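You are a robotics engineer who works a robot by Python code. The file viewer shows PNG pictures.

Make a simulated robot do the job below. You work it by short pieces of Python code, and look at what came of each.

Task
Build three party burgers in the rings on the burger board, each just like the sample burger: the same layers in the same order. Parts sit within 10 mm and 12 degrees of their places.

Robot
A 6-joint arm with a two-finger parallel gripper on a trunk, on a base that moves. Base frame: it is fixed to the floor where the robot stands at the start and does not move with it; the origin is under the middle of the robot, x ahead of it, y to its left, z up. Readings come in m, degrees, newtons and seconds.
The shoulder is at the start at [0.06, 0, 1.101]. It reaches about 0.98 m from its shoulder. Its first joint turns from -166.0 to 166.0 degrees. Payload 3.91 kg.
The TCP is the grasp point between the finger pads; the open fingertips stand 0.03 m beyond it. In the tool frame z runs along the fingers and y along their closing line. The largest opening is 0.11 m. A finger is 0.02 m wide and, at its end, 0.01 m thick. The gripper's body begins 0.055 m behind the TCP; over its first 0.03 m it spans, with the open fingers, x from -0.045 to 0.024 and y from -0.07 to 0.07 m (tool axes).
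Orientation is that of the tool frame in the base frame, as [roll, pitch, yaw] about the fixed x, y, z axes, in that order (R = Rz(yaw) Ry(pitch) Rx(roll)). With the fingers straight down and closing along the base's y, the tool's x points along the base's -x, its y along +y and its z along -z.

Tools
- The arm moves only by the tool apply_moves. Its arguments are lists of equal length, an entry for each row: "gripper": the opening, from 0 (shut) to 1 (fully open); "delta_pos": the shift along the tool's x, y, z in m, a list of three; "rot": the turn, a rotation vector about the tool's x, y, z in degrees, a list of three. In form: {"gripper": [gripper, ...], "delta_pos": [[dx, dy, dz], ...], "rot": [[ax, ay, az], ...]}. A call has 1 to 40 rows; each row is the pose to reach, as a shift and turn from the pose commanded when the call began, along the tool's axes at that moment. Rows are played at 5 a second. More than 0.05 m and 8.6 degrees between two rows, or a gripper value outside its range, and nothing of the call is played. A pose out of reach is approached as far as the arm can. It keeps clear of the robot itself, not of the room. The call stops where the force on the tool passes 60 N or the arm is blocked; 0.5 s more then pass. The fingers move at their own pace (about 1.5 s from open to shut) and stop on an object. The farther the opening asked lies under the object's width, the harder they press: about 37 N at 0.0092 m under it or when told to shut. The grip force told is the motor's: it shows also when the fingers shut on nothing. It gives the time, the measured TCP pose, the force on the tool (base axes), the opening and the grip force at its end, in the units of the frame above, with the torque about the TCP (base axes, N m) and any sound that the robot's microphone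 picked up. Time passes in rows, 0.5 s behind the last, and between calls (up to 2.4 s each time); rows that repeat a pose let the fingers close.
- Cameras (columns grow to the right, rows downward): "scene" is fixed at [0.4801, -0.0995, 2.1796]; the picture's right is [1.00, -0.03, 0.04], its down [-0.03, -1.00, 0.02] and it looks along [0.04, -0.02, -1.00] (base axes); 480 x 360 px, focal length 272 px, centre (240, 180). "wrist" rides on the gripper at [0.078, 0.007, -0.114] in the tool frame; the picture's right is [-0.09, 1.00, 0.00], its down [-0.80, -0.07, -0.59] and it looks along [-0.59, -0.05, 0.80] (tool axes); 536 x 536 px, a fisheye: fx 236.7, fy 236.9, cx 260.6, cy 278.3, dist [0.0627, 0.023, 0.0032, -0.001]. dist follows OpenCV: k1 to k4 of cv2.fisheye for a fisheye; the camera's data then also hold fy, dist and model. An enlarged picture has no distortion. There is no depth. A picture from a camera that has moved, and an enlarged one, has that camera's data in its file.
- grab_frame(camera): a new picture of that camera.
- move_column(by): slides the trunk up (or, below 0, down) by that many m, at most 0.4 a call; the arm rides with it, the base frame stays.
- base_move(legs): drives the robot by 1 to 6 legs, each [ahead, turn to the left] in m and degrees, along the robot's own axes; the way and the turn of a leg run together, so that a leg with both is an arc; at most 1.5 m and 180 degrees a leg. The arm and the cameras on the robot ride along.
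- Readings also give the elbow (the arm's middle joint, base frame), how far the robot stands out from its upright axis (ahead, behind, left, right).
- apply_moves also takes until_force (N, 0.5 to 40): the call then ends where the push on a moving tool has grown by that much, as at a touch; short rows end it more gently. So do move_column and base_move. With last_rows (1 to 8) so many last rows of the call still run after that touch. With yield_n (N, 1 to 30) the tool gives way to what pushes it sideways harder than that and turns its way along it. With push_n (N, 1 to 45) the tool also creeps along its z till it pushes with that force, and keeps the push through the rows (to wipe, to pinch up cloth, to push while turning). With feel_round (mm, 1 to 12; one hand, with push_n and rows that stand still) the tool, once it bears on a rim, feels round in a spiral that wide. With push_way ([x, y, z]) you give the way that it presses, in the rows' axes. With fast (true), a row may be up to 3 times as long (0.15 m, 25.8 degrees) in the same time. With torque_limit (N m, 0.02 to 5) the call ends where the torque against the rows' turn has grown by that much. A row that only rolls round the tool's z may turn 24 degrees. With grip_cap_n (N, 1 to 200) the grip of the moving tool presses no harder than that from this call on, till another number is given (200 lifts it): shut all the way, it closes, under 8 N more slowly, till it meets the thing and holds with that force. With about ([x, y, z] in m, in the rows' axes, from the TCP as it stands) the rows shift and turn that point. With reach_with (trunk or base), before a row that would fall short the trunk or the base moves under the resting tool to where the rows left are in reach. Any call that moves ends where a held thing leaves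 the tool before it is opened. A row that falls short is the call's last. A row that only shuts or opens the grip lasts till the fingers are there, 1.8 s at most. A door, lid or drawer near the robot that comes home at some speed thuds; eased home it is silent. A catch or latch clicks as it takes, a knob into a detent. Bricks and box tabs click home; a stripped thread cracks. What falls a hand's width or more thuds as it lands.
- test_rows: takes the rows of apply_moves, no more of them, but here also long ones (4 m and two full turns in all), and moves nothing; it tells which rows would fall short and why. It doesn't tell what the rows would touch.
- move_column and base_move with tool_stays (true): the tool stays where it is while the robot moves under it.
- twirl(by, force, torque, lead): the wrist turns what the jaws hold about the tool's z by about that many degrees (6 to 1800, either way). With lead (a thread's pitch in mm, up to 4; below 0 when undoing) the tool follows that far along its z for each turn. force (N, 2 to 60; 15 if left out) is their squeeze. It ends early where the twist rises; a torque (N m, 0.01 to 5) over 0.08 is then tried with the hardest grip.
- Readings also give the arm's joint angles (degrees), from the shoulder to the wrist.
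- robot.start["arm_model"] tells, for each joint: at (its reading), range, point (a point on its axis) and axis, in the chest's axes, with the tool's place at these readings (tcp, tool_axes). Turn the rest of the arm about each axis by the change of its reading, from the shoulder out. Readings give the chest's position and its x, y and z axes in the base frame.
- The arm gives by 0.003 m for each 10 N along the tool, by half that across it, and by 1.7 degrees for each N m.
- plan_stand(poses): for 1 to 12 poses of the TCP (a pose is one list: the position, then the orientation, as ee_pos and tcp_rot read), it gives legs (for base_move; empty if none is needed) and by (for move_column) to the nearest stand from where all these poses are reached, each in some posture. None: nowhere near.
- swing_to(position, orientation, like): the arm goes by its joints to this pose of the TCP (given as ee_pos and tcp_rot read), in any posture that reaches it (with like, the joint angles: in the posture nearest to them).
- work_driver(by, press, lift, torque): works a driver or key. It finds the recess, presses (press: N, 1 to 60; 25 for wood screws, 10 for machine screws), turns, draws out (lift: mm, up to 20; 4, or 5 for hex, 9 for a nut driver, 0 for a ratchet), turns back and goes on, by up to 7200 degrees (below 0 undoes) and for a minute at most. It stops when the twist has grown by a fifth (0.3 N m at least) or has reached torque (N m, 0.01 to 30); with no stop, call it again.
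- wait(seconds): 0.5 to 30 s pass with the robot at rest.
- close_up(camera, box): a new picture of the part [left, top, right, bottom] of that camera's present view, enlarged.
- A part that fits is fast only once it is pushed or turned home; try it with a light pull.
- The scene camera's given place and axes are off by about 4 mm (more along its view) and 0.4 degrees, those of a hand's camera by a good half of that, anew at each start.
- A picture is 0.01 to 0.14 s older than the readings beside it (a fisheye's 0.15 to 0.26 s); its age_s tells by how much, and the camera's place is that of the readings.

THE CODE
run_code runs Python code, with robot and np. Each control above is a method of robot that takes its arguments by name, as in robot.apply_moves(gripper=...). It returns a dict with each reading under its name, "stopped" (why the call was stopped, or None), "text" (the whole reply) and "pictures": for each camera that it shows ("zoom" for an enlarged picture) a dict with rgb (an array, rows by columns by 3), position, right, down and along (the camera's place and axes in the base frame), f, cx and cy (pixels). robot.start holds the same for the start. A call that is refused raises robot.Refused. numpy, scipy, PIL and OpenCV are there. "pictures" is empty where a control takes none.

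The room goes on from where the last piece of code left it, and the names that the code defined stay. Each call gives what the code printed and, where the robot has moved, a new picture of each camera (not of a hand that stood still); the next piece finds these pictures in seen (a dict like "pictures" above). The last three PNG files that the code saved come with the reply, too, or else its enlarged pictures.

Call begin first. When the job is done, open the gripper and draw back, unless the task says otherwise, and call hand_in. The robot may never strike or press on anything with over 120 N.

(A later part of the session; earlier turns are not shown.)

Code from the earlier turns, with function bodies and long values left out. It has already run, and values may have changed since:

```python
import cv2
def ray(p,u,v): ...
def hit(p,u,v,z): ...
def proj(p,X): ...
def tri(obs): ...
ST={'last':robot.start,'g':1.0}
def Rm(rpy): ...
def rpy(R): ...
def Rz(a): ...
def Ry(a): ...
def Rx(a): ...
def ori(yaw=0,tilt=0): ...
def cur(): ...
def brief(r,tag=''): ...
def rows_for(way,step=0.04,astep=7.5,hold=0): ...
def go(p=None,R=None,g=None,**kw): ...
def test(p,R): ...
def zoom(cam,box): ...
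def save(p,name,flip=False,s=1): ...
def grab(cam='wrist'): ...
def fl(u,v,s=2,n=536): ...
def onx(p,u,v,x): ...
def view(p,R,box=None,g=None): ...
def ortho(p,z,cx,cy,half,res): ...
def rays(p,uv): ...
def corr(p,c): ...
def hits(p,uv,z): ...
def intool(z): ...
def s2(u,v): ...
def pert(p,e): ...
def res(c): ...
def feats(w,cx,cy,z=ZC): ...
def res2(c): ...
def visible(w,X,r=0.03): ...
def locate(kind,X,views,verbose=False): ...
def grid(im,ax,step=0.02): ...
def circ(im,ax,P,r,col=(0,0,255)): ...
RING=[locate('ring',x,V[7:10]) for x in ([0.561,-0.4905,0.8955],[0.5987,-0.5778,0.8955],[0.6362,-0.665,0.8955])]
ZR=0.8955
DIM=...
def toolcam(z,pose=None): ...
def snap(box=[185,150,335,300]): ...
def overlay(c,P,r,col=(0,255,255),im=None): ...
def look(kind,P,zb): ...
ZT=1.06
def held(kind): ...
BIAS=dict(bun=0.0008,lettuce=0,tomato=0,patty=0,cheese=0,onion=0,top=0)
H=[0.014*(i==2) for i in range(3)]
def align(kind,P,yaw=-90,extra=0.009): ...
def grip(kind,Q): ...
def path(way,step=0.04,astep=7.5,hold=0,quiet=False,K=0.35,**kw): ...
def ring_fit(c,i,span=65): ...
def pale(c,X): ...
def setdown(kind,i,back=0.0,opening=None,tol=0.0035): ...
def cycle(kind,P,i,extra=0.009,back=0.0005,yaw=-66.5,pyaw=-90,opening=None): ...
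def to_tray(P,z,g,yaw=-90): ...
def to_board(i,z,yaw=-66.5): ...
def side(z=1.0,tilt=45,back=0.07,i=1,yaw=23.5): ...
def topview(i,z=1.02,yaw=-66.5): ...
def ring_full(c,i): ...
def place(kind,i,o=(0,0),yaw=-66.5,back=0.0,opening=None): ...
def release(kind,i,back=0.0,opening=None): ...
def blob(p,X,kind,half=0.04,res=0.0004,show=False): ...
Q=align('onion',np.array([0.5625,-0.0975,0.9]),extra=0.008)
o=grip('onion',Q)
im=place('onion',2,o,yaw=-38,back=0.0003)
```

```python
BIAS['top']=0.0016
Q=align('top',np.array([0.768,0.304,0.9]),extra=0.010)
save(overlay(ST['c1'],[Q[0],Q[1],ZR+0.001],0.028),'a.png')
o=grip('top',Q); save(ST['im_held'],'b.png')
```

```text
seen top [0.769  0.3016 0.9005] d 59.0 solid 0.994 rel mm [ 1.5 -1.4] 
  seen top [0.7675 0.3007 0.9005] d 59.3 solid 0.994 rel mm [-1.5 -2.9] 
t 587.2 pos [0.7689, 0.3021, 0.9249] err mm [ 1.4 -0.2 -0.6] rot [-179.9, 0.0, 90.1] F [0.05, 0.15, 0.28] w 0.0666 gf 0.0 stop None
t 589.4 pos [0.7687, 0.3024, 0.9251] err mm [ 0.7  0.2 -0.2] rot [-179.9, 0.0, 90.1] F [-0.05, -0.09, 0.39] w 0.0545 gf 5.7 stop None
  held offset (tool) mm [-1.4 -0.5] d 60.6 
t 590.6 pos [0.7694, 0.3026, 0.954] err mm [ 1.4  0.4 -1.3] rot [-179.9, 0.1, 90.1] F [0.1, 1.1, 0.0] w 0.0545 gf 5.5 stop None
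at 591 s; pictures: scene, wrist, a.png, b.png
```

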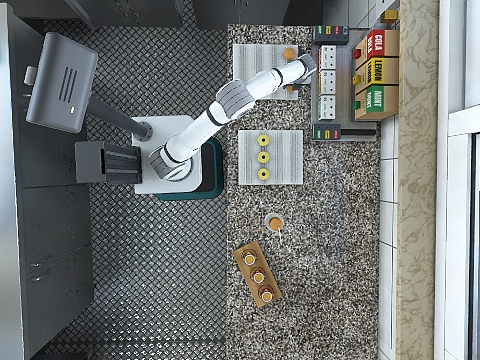

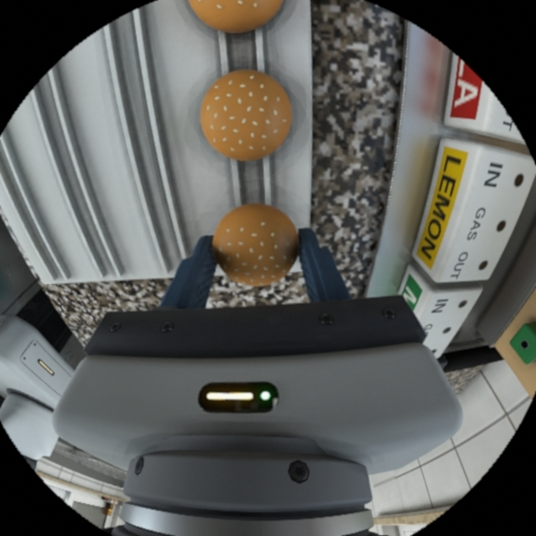

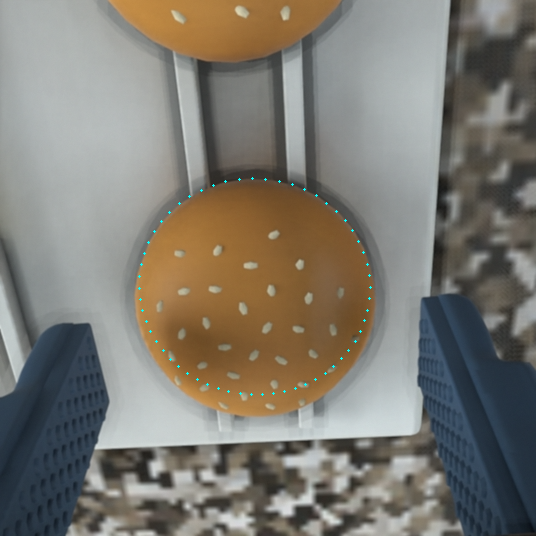

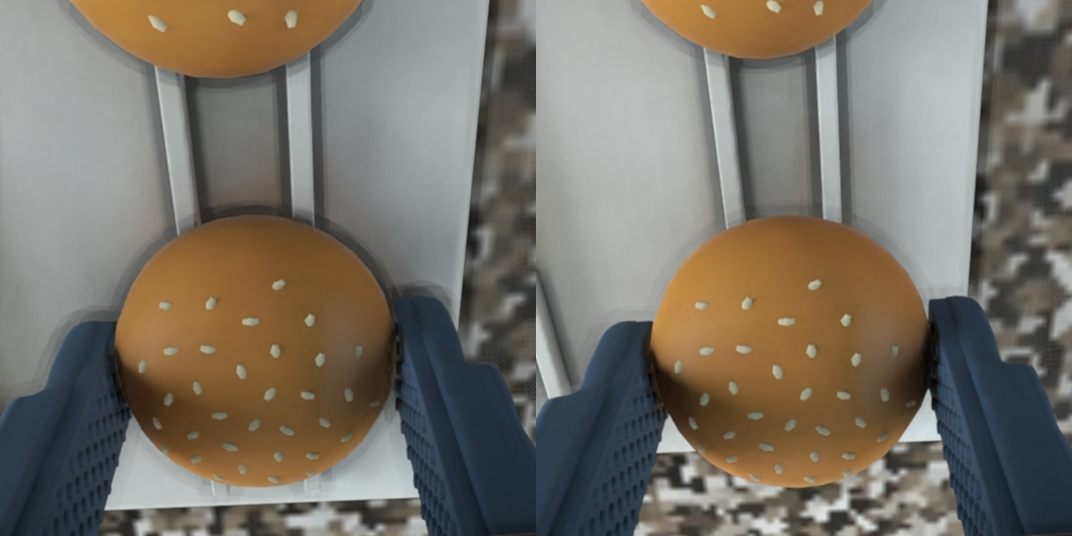

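```python
im=place('top',2,(0.0004,0),yaw=-38,back=0.0002); save(np.hstack([ST['c2']['rgb'],im]),'a.png')
```

```text
t 598.3 pos [0.6424, -0.6651, 0.9911] err mm [ 6.1 -0.3  2. ] rot [179.9, 0.2, 142.2] F [0.25, 0.03, -0.33] w 0.0545 gf 5.7 stop None
  ring seen off mm [ 1.6 -1.3] n 33 res 0.06
  touch True at mm 0.7 [0.1, -0.4, 0.5]
  ring seen off mm [ 3.2 -0.6] n 33 res 0.05
  error at touch mm 1.7
  ring seen off mm [ 2.7 -0.8] n 33 res 0.05
at 606 s; pictures: scene, wrist, a.png
```

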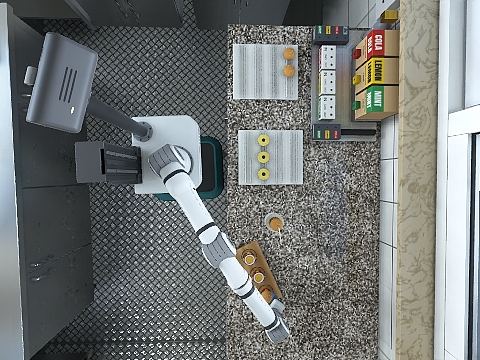

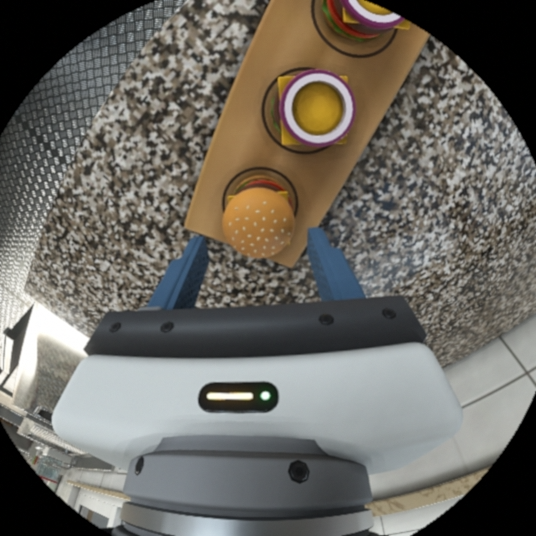

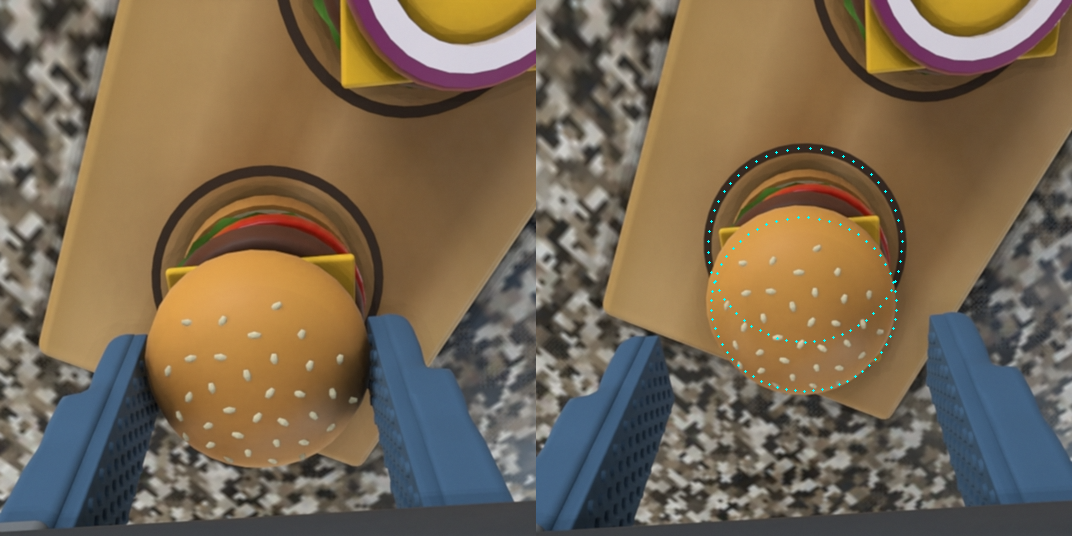

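```python
DIM['top']=(0.0555,0.026)
save(cycle('top',(0.769,0.382),1,extra=0.010,back=0.0002,yaw=-38),'a.png')
rows,_=rows_for([([0.55,-0.3,1.06],ori(-60,0),0.6),([0.60,0.05,ZT],ori(-80,0),0.6),([0.771,0.462,1.02],ori(-90,0),0.6),([0.771,0.462,0.9255],None,0.6)],step=0.06)
print(robot.test_rows(**rows)['text'])
```

```text
seen top [0.7704 0.382  0.9005] d 58.7 solid 0.994 rel mm [1.4 0.6] 
  seen top [0.7701 0.3798 0.9005] d 59.5 solid 0.993 rel mm [-0.6 -3.7] 
t 617.9 pos [0.7704, 0.3815, 0.9251] err mm [ 0.3  0.1 -0.4] rot [-179.9, 0.1, 90.1] F [0.25, 0.03, -0.28] w 0.0652 gf 0.2 stop None
t 620.1 pos [0.7699, 0.3818, 0.9254] err mm [-0.3  0.4  0. ] rot [-179.9, 0.1, 90.1] F [0.04, 0.05, 0.09] w 0.0548 gf 6.6 stop None
  held offset (tool) mm [-0.8 -0.5] d 60.7 
t 621.4 pos [0.7711, 0.3831, 0.9552] err mm [ 0.9  1.7 -0.2] rot [-179.9, 0.1, 90.1] F [0.4, -0.9, -0.9] w 0.0548 gf 6.8 stop None
t 628.8 pos [0.5994, -0.5761, 0.989] err mm [ 0.7  1.7 -0.1] rot [-179.6, -0.2, 141.9] F [-0.16, -0.07, -0.22] w 0.0548 gf 6.4 stop None
  ring seen off mm [ 3.  -0.7] n 33 res 0.05
  touch True at mm -0.7 [-0.7, 0.7, 0.6]
  ring seen off mm [ 1.6 -0.4] n 33 res 0.06
  error at touch mm 1.5
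  ring seen off mm [2.5 0.3] n 33 res 0.04
every row is in reach
at 637 s; pictures: scene, wrist, a.png
```

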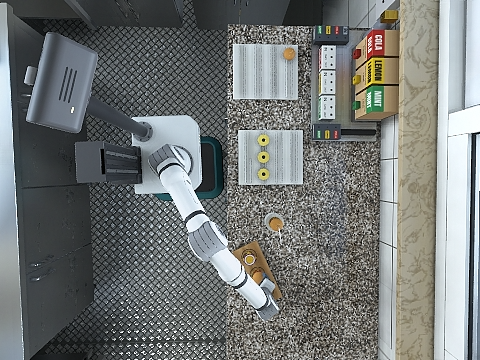

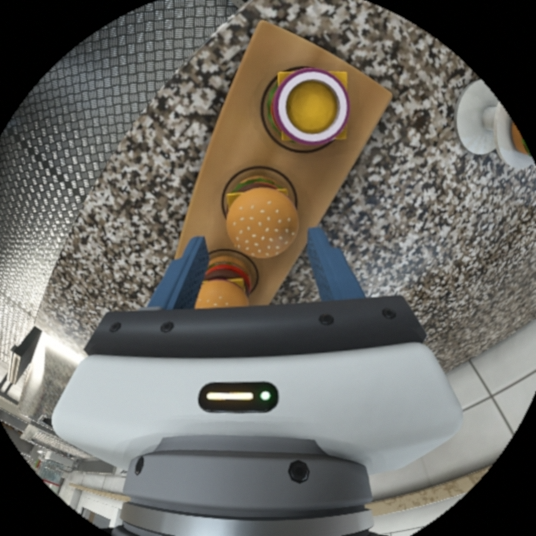

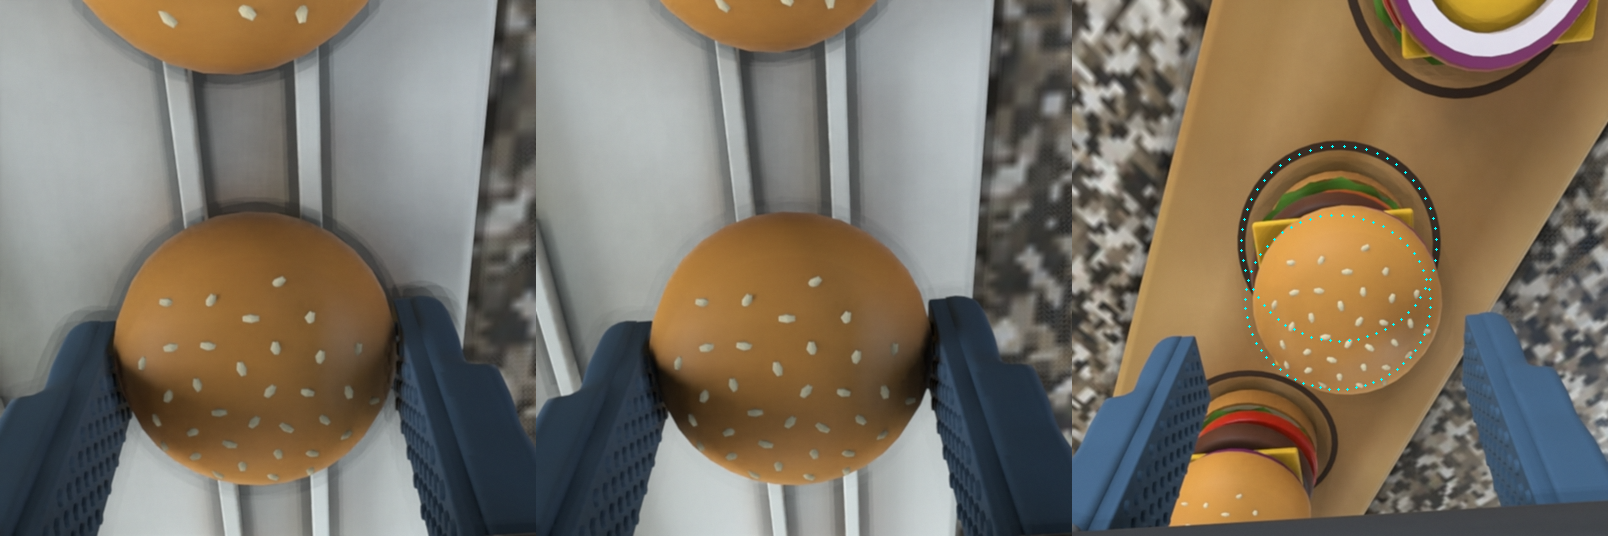

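```python
save(cycle('top',(0.7712,0.462),0,extra=0.010,back=0.0002,yaw=-38),'a.png'); print(H)
```

```text
seen top [0.7703 0.4609 0.9005] d 59.2 solid 0.994 rel mm [-0.7 -0.9] 
  seen top [0.7699 0.4612 0.9005] d 59.0 solid 0.993 rel mm [-0.9 -1.3] 
t 648.2 pos [0.77, 0.4642, 0.9262] err mm [0.1 1.4 0.7] rot [180.0, 0.2, 90.0] F [-0.12, 0.22, 0.62] w 0.0659 gf 0.1 stop None
t 650.6 pos [0.7708, 0.4632, 0.9248] err mm [ 0.9 -0.1 -0.9] rot [-179.9, 0.1, 90.0] F [-0.16, 0.01, -0.03] w 0.0549 gf 8.4 stop None
  held offset (tool) mm [-3.1 -0.3] d 61.7 
t 652.0 pos [0.7705, 0.4636, 0.9552] err mm [ 0.6  0.3 -0.5] rot [-179.9, 0.1, 90.0] F [0.2, -0.7, -1.0] w 0.0549 gf 8.7 stop None
t 659.3 pos [0.5641, -0.4905, 0.9837] err mm [ 3.   0.4 -5.4] rot [179.8, -0.2, 142.0] F [-0.08, 0.16, -0.86] w 0.0549 gf 8.5 stop None
  ring seen off mm [ 1.1 -0.5] n 33 res 0.07
  touch True at mm 1.0 [0.1, -0.8, 0.8]
  ring seen off mm [1.  0.8] n 33 res 0.04
  error at touch mm 1.3
  ring seen off mm [ 1.2 -0.3] n 33 res 0.06
[0.0716, 0.0716, 0.0716]
at 667 s; pictures: scene, wrist, a.png
```

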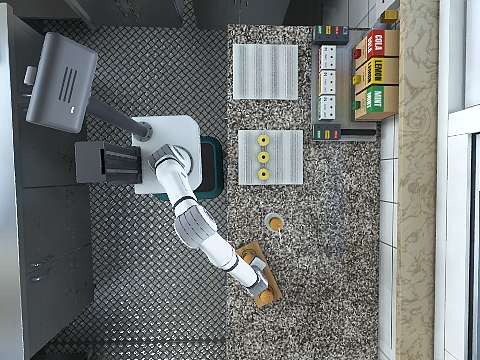

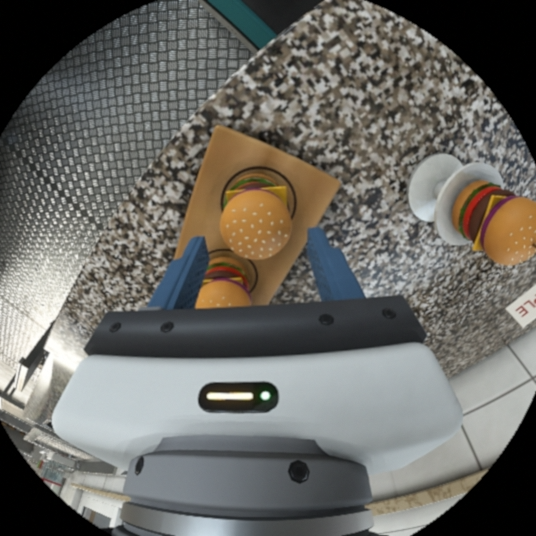

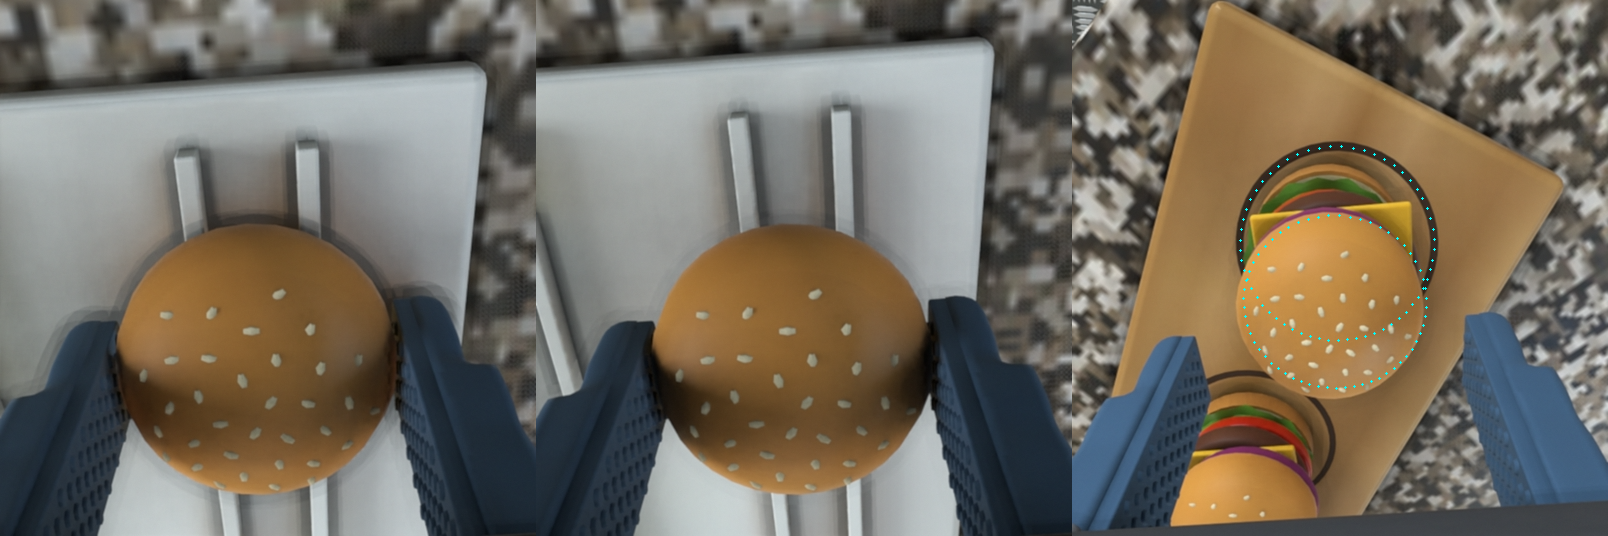

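```python
go(ST['cmd'][0]*[1,1,0]+[0,0,1.07],step=0.02,hold=1,quiet=True)
go(g=1.0,hold=2,quiet=True)
ims=[]
for i,yw in ((0,-66.5),(1,-66.5),(2,-130)):
    c=topview(i,1.07,yaw=yw); C=ring_fit(c,i,span=178)
    if C is None: C=RING[i]
    ims.append(overlay(c,C+[0,0,0.053],0.028,im=overlay(c,C,0.036)))
save(np.hstack(ims),'a.png')
go([0.52,-0.6,1.08],ori(-20,0),hold=1)
test([0.50,-0.60,1.01],ori(5,55))
```

```text
ring seen off mm [ 1.5 -0.9] n 82 res 0.2
  ring seen off mm [ 0.7 -1.1] n 54 res 0.08
  ring seen off mm [ 0.7 -7.7] n 51 res 0.17
t 679.1 pos [0.5161, -0.6001, 1.0777] err mm [-3.9 -0.1 -2.3] rot [-179.6, 0.2, 164.1] F [1.0, 0.2, 0.4] w 0.1099 gf 0.1 stop None
every row is in reach
at 679 s; pictures: scene, wrist, a.png
```

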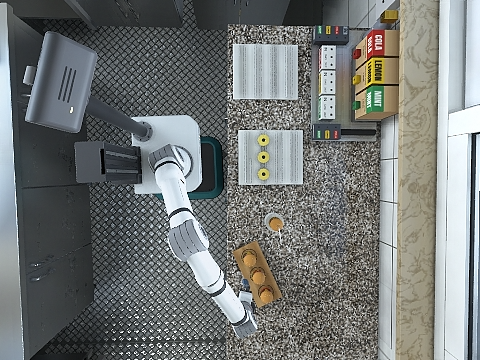

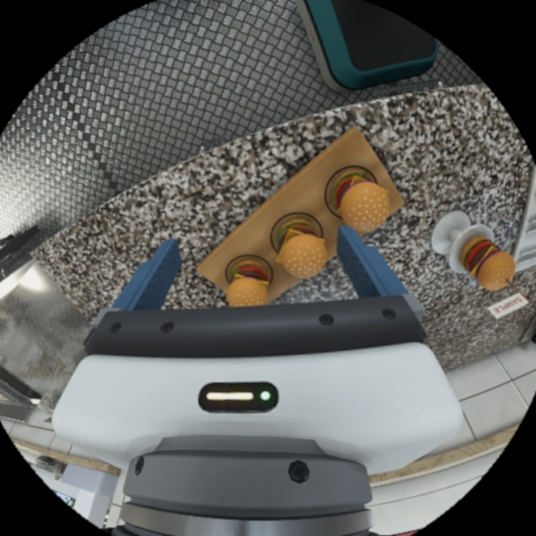

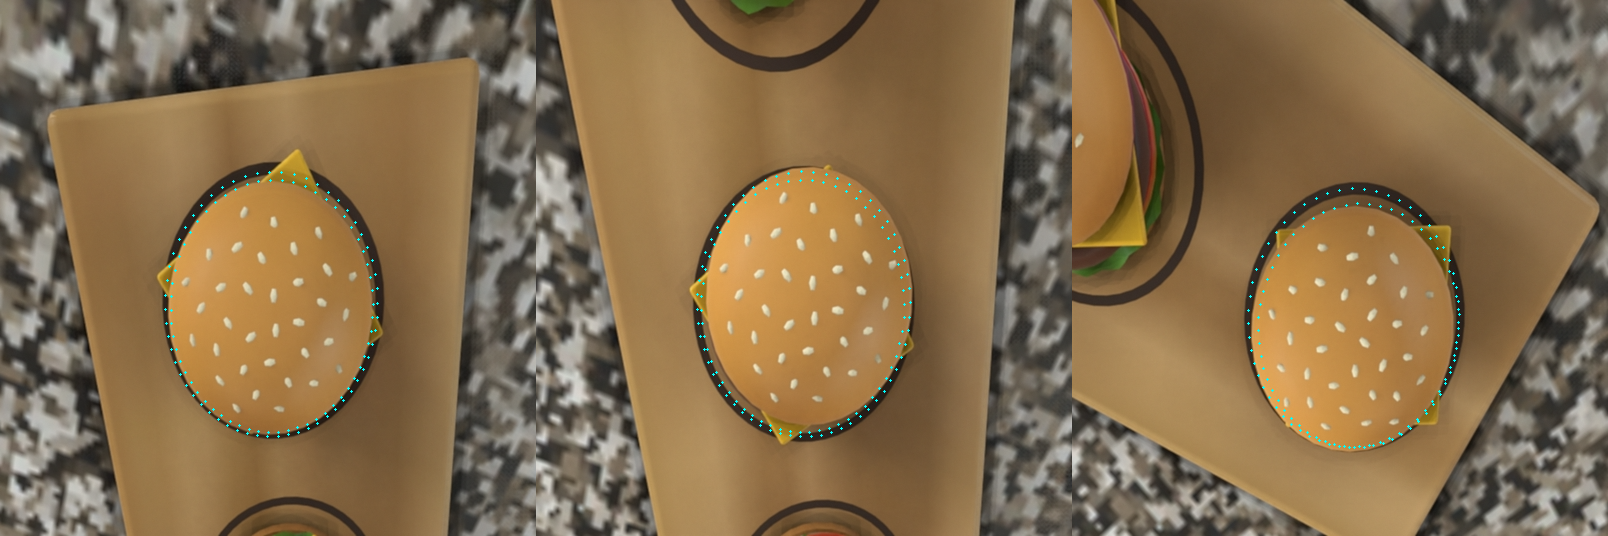

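```python
r=robot.wait(seconds=0.6); ST['last']=r; ST['cmd']=cur(); print(r['ee_pos'],r['tcp_rot'])
go([0.49,-0.60,1.07],ori(5,55),hold=2)
go([0.49,-0.60,1.01],step=0.02,hold=3,K=0.7)
w=toolcam(grab()); ims=[];ZS=[]
for i in (0,1,2):
    u=proj(w,RING[i]+[0,0,0.033])[0]; z=toolcam(zoom('wrist',[u[0]-55,u[1]-55,u[0]+55,u[1]+55])); ZS.append(z); im=z['rgb'].copy()
    for t in np.arange(0,0.085,0.004):
        a=proj(z,RING[i]+[0,0,t])[0]; cv2.circle(im,(int(a[0]),int(a[1])),1,(0,255,255),-1)
    ims.append(im[::-1,::-1])
save(np.hstack(ims),'a.png')
```

```text
[0.5158, -0.6001, 1.0777] [-179.6, 0.2, 164.0]
t 681.7 pos [0.4891, -0.6008, 1.0728] err mm [-0.9 -0.8  2.8] rot [179.3, 55.1, -175.6] F [0.1, 0.05, 0.29] w 0.1099 gf 0.1 stop None
t 683.2 pos [0.4877, -0.5997, 1.0125] err mm [-2.3  0.3  2.5] rot [179.2, 54.9, -175.7] F [0.01, 0.4, -0.36] w 0.1099 gf 0.1 stop None
at 683 s; pictures: scene, wrist, a.png
```

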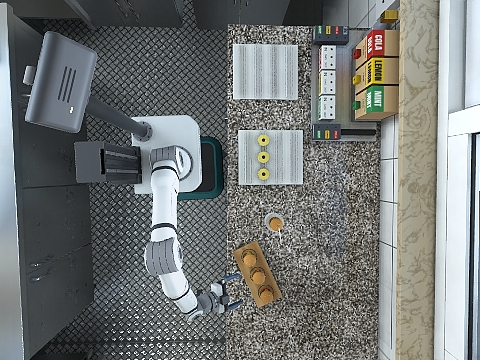

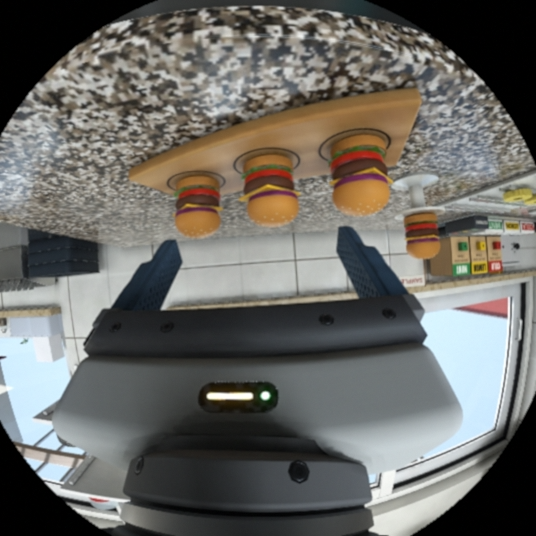

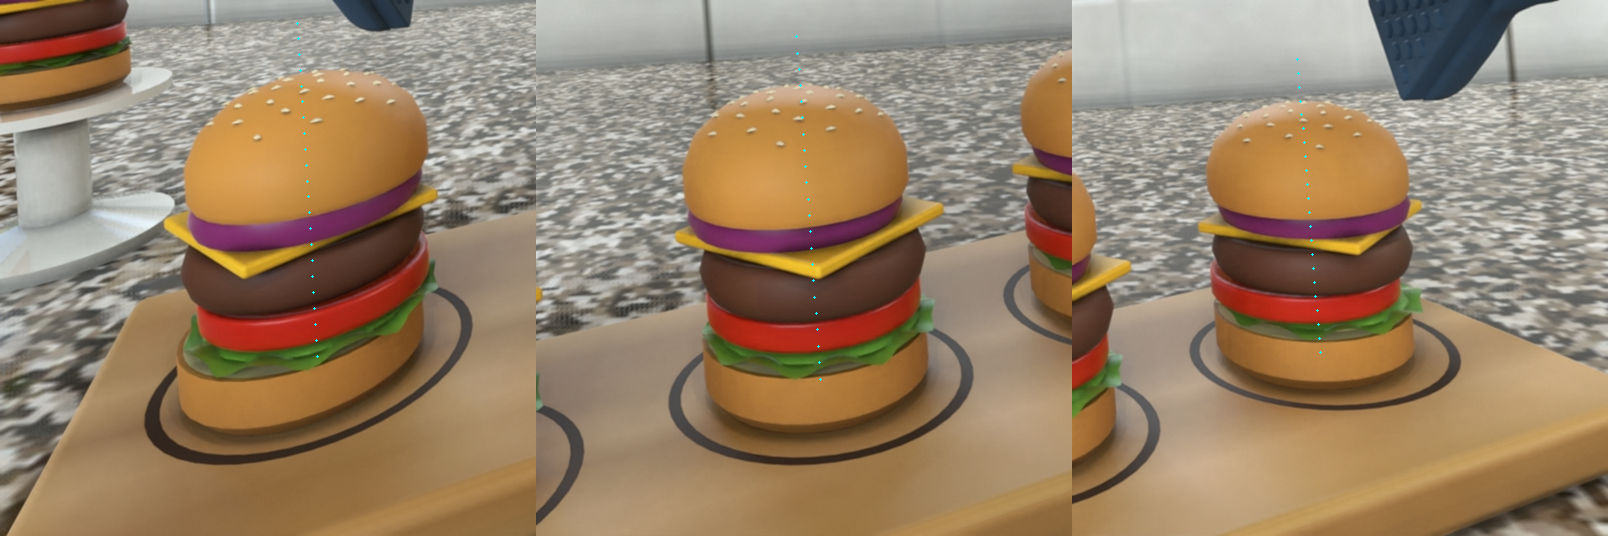

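```python
go([0.47,-0.58,1.12],step=0.025,hold=1,quiet=True)
go([0.48,-0.36,1.20],ori(0,0),g=1.0,hold=2)
r=robot.wait(seconds=5)
a=zoom('scene',[222,200,312,312]); b=zoom('scene',[222,30,322,195])
save(a,'a.png',s=1.5); save(b,'b.png',s=1.5)
```

```text
t 687.0 pos [0.4773, -0.3594, 1.2007] err mm [-2.7  0.6  0.7] rot [179.9, 0.2, -179.9] F [-0.23, 0.92, 0.22] w 0.1099 gf 0.1 stop None
at 692 s; pictures: scene, wrist, a.png, b.png
```

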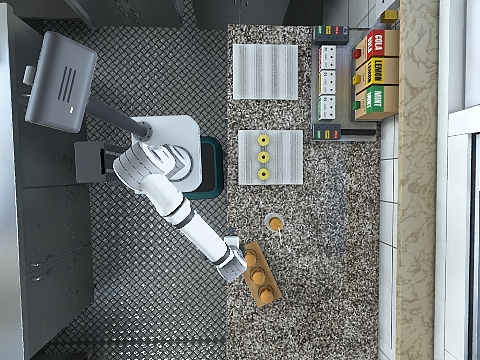

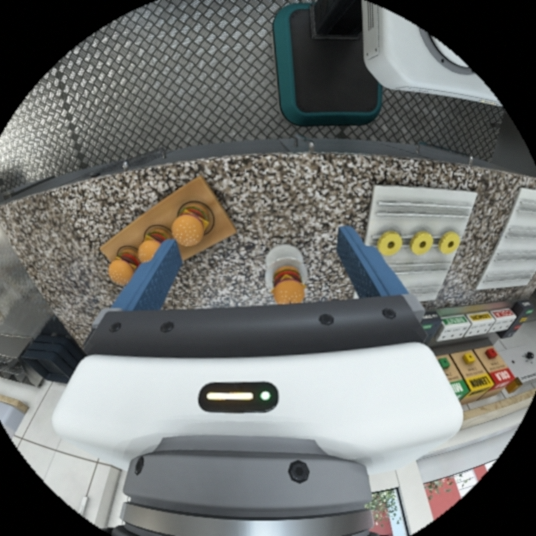

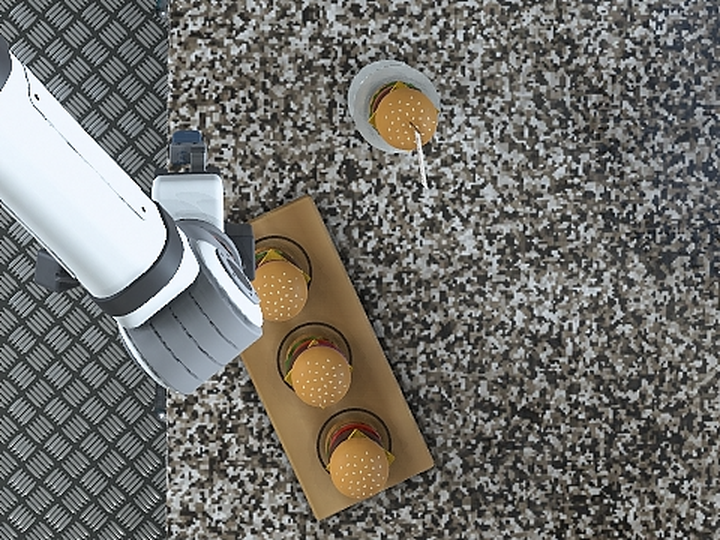

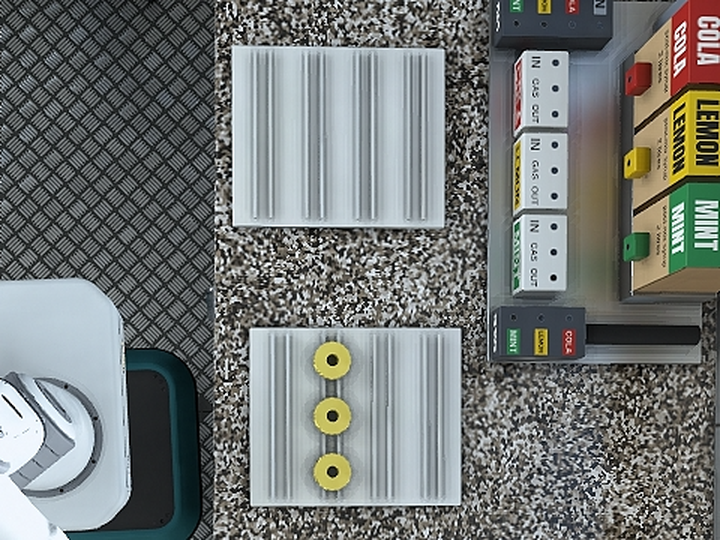

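Request:
hand_in()

```text
Handed in.
```

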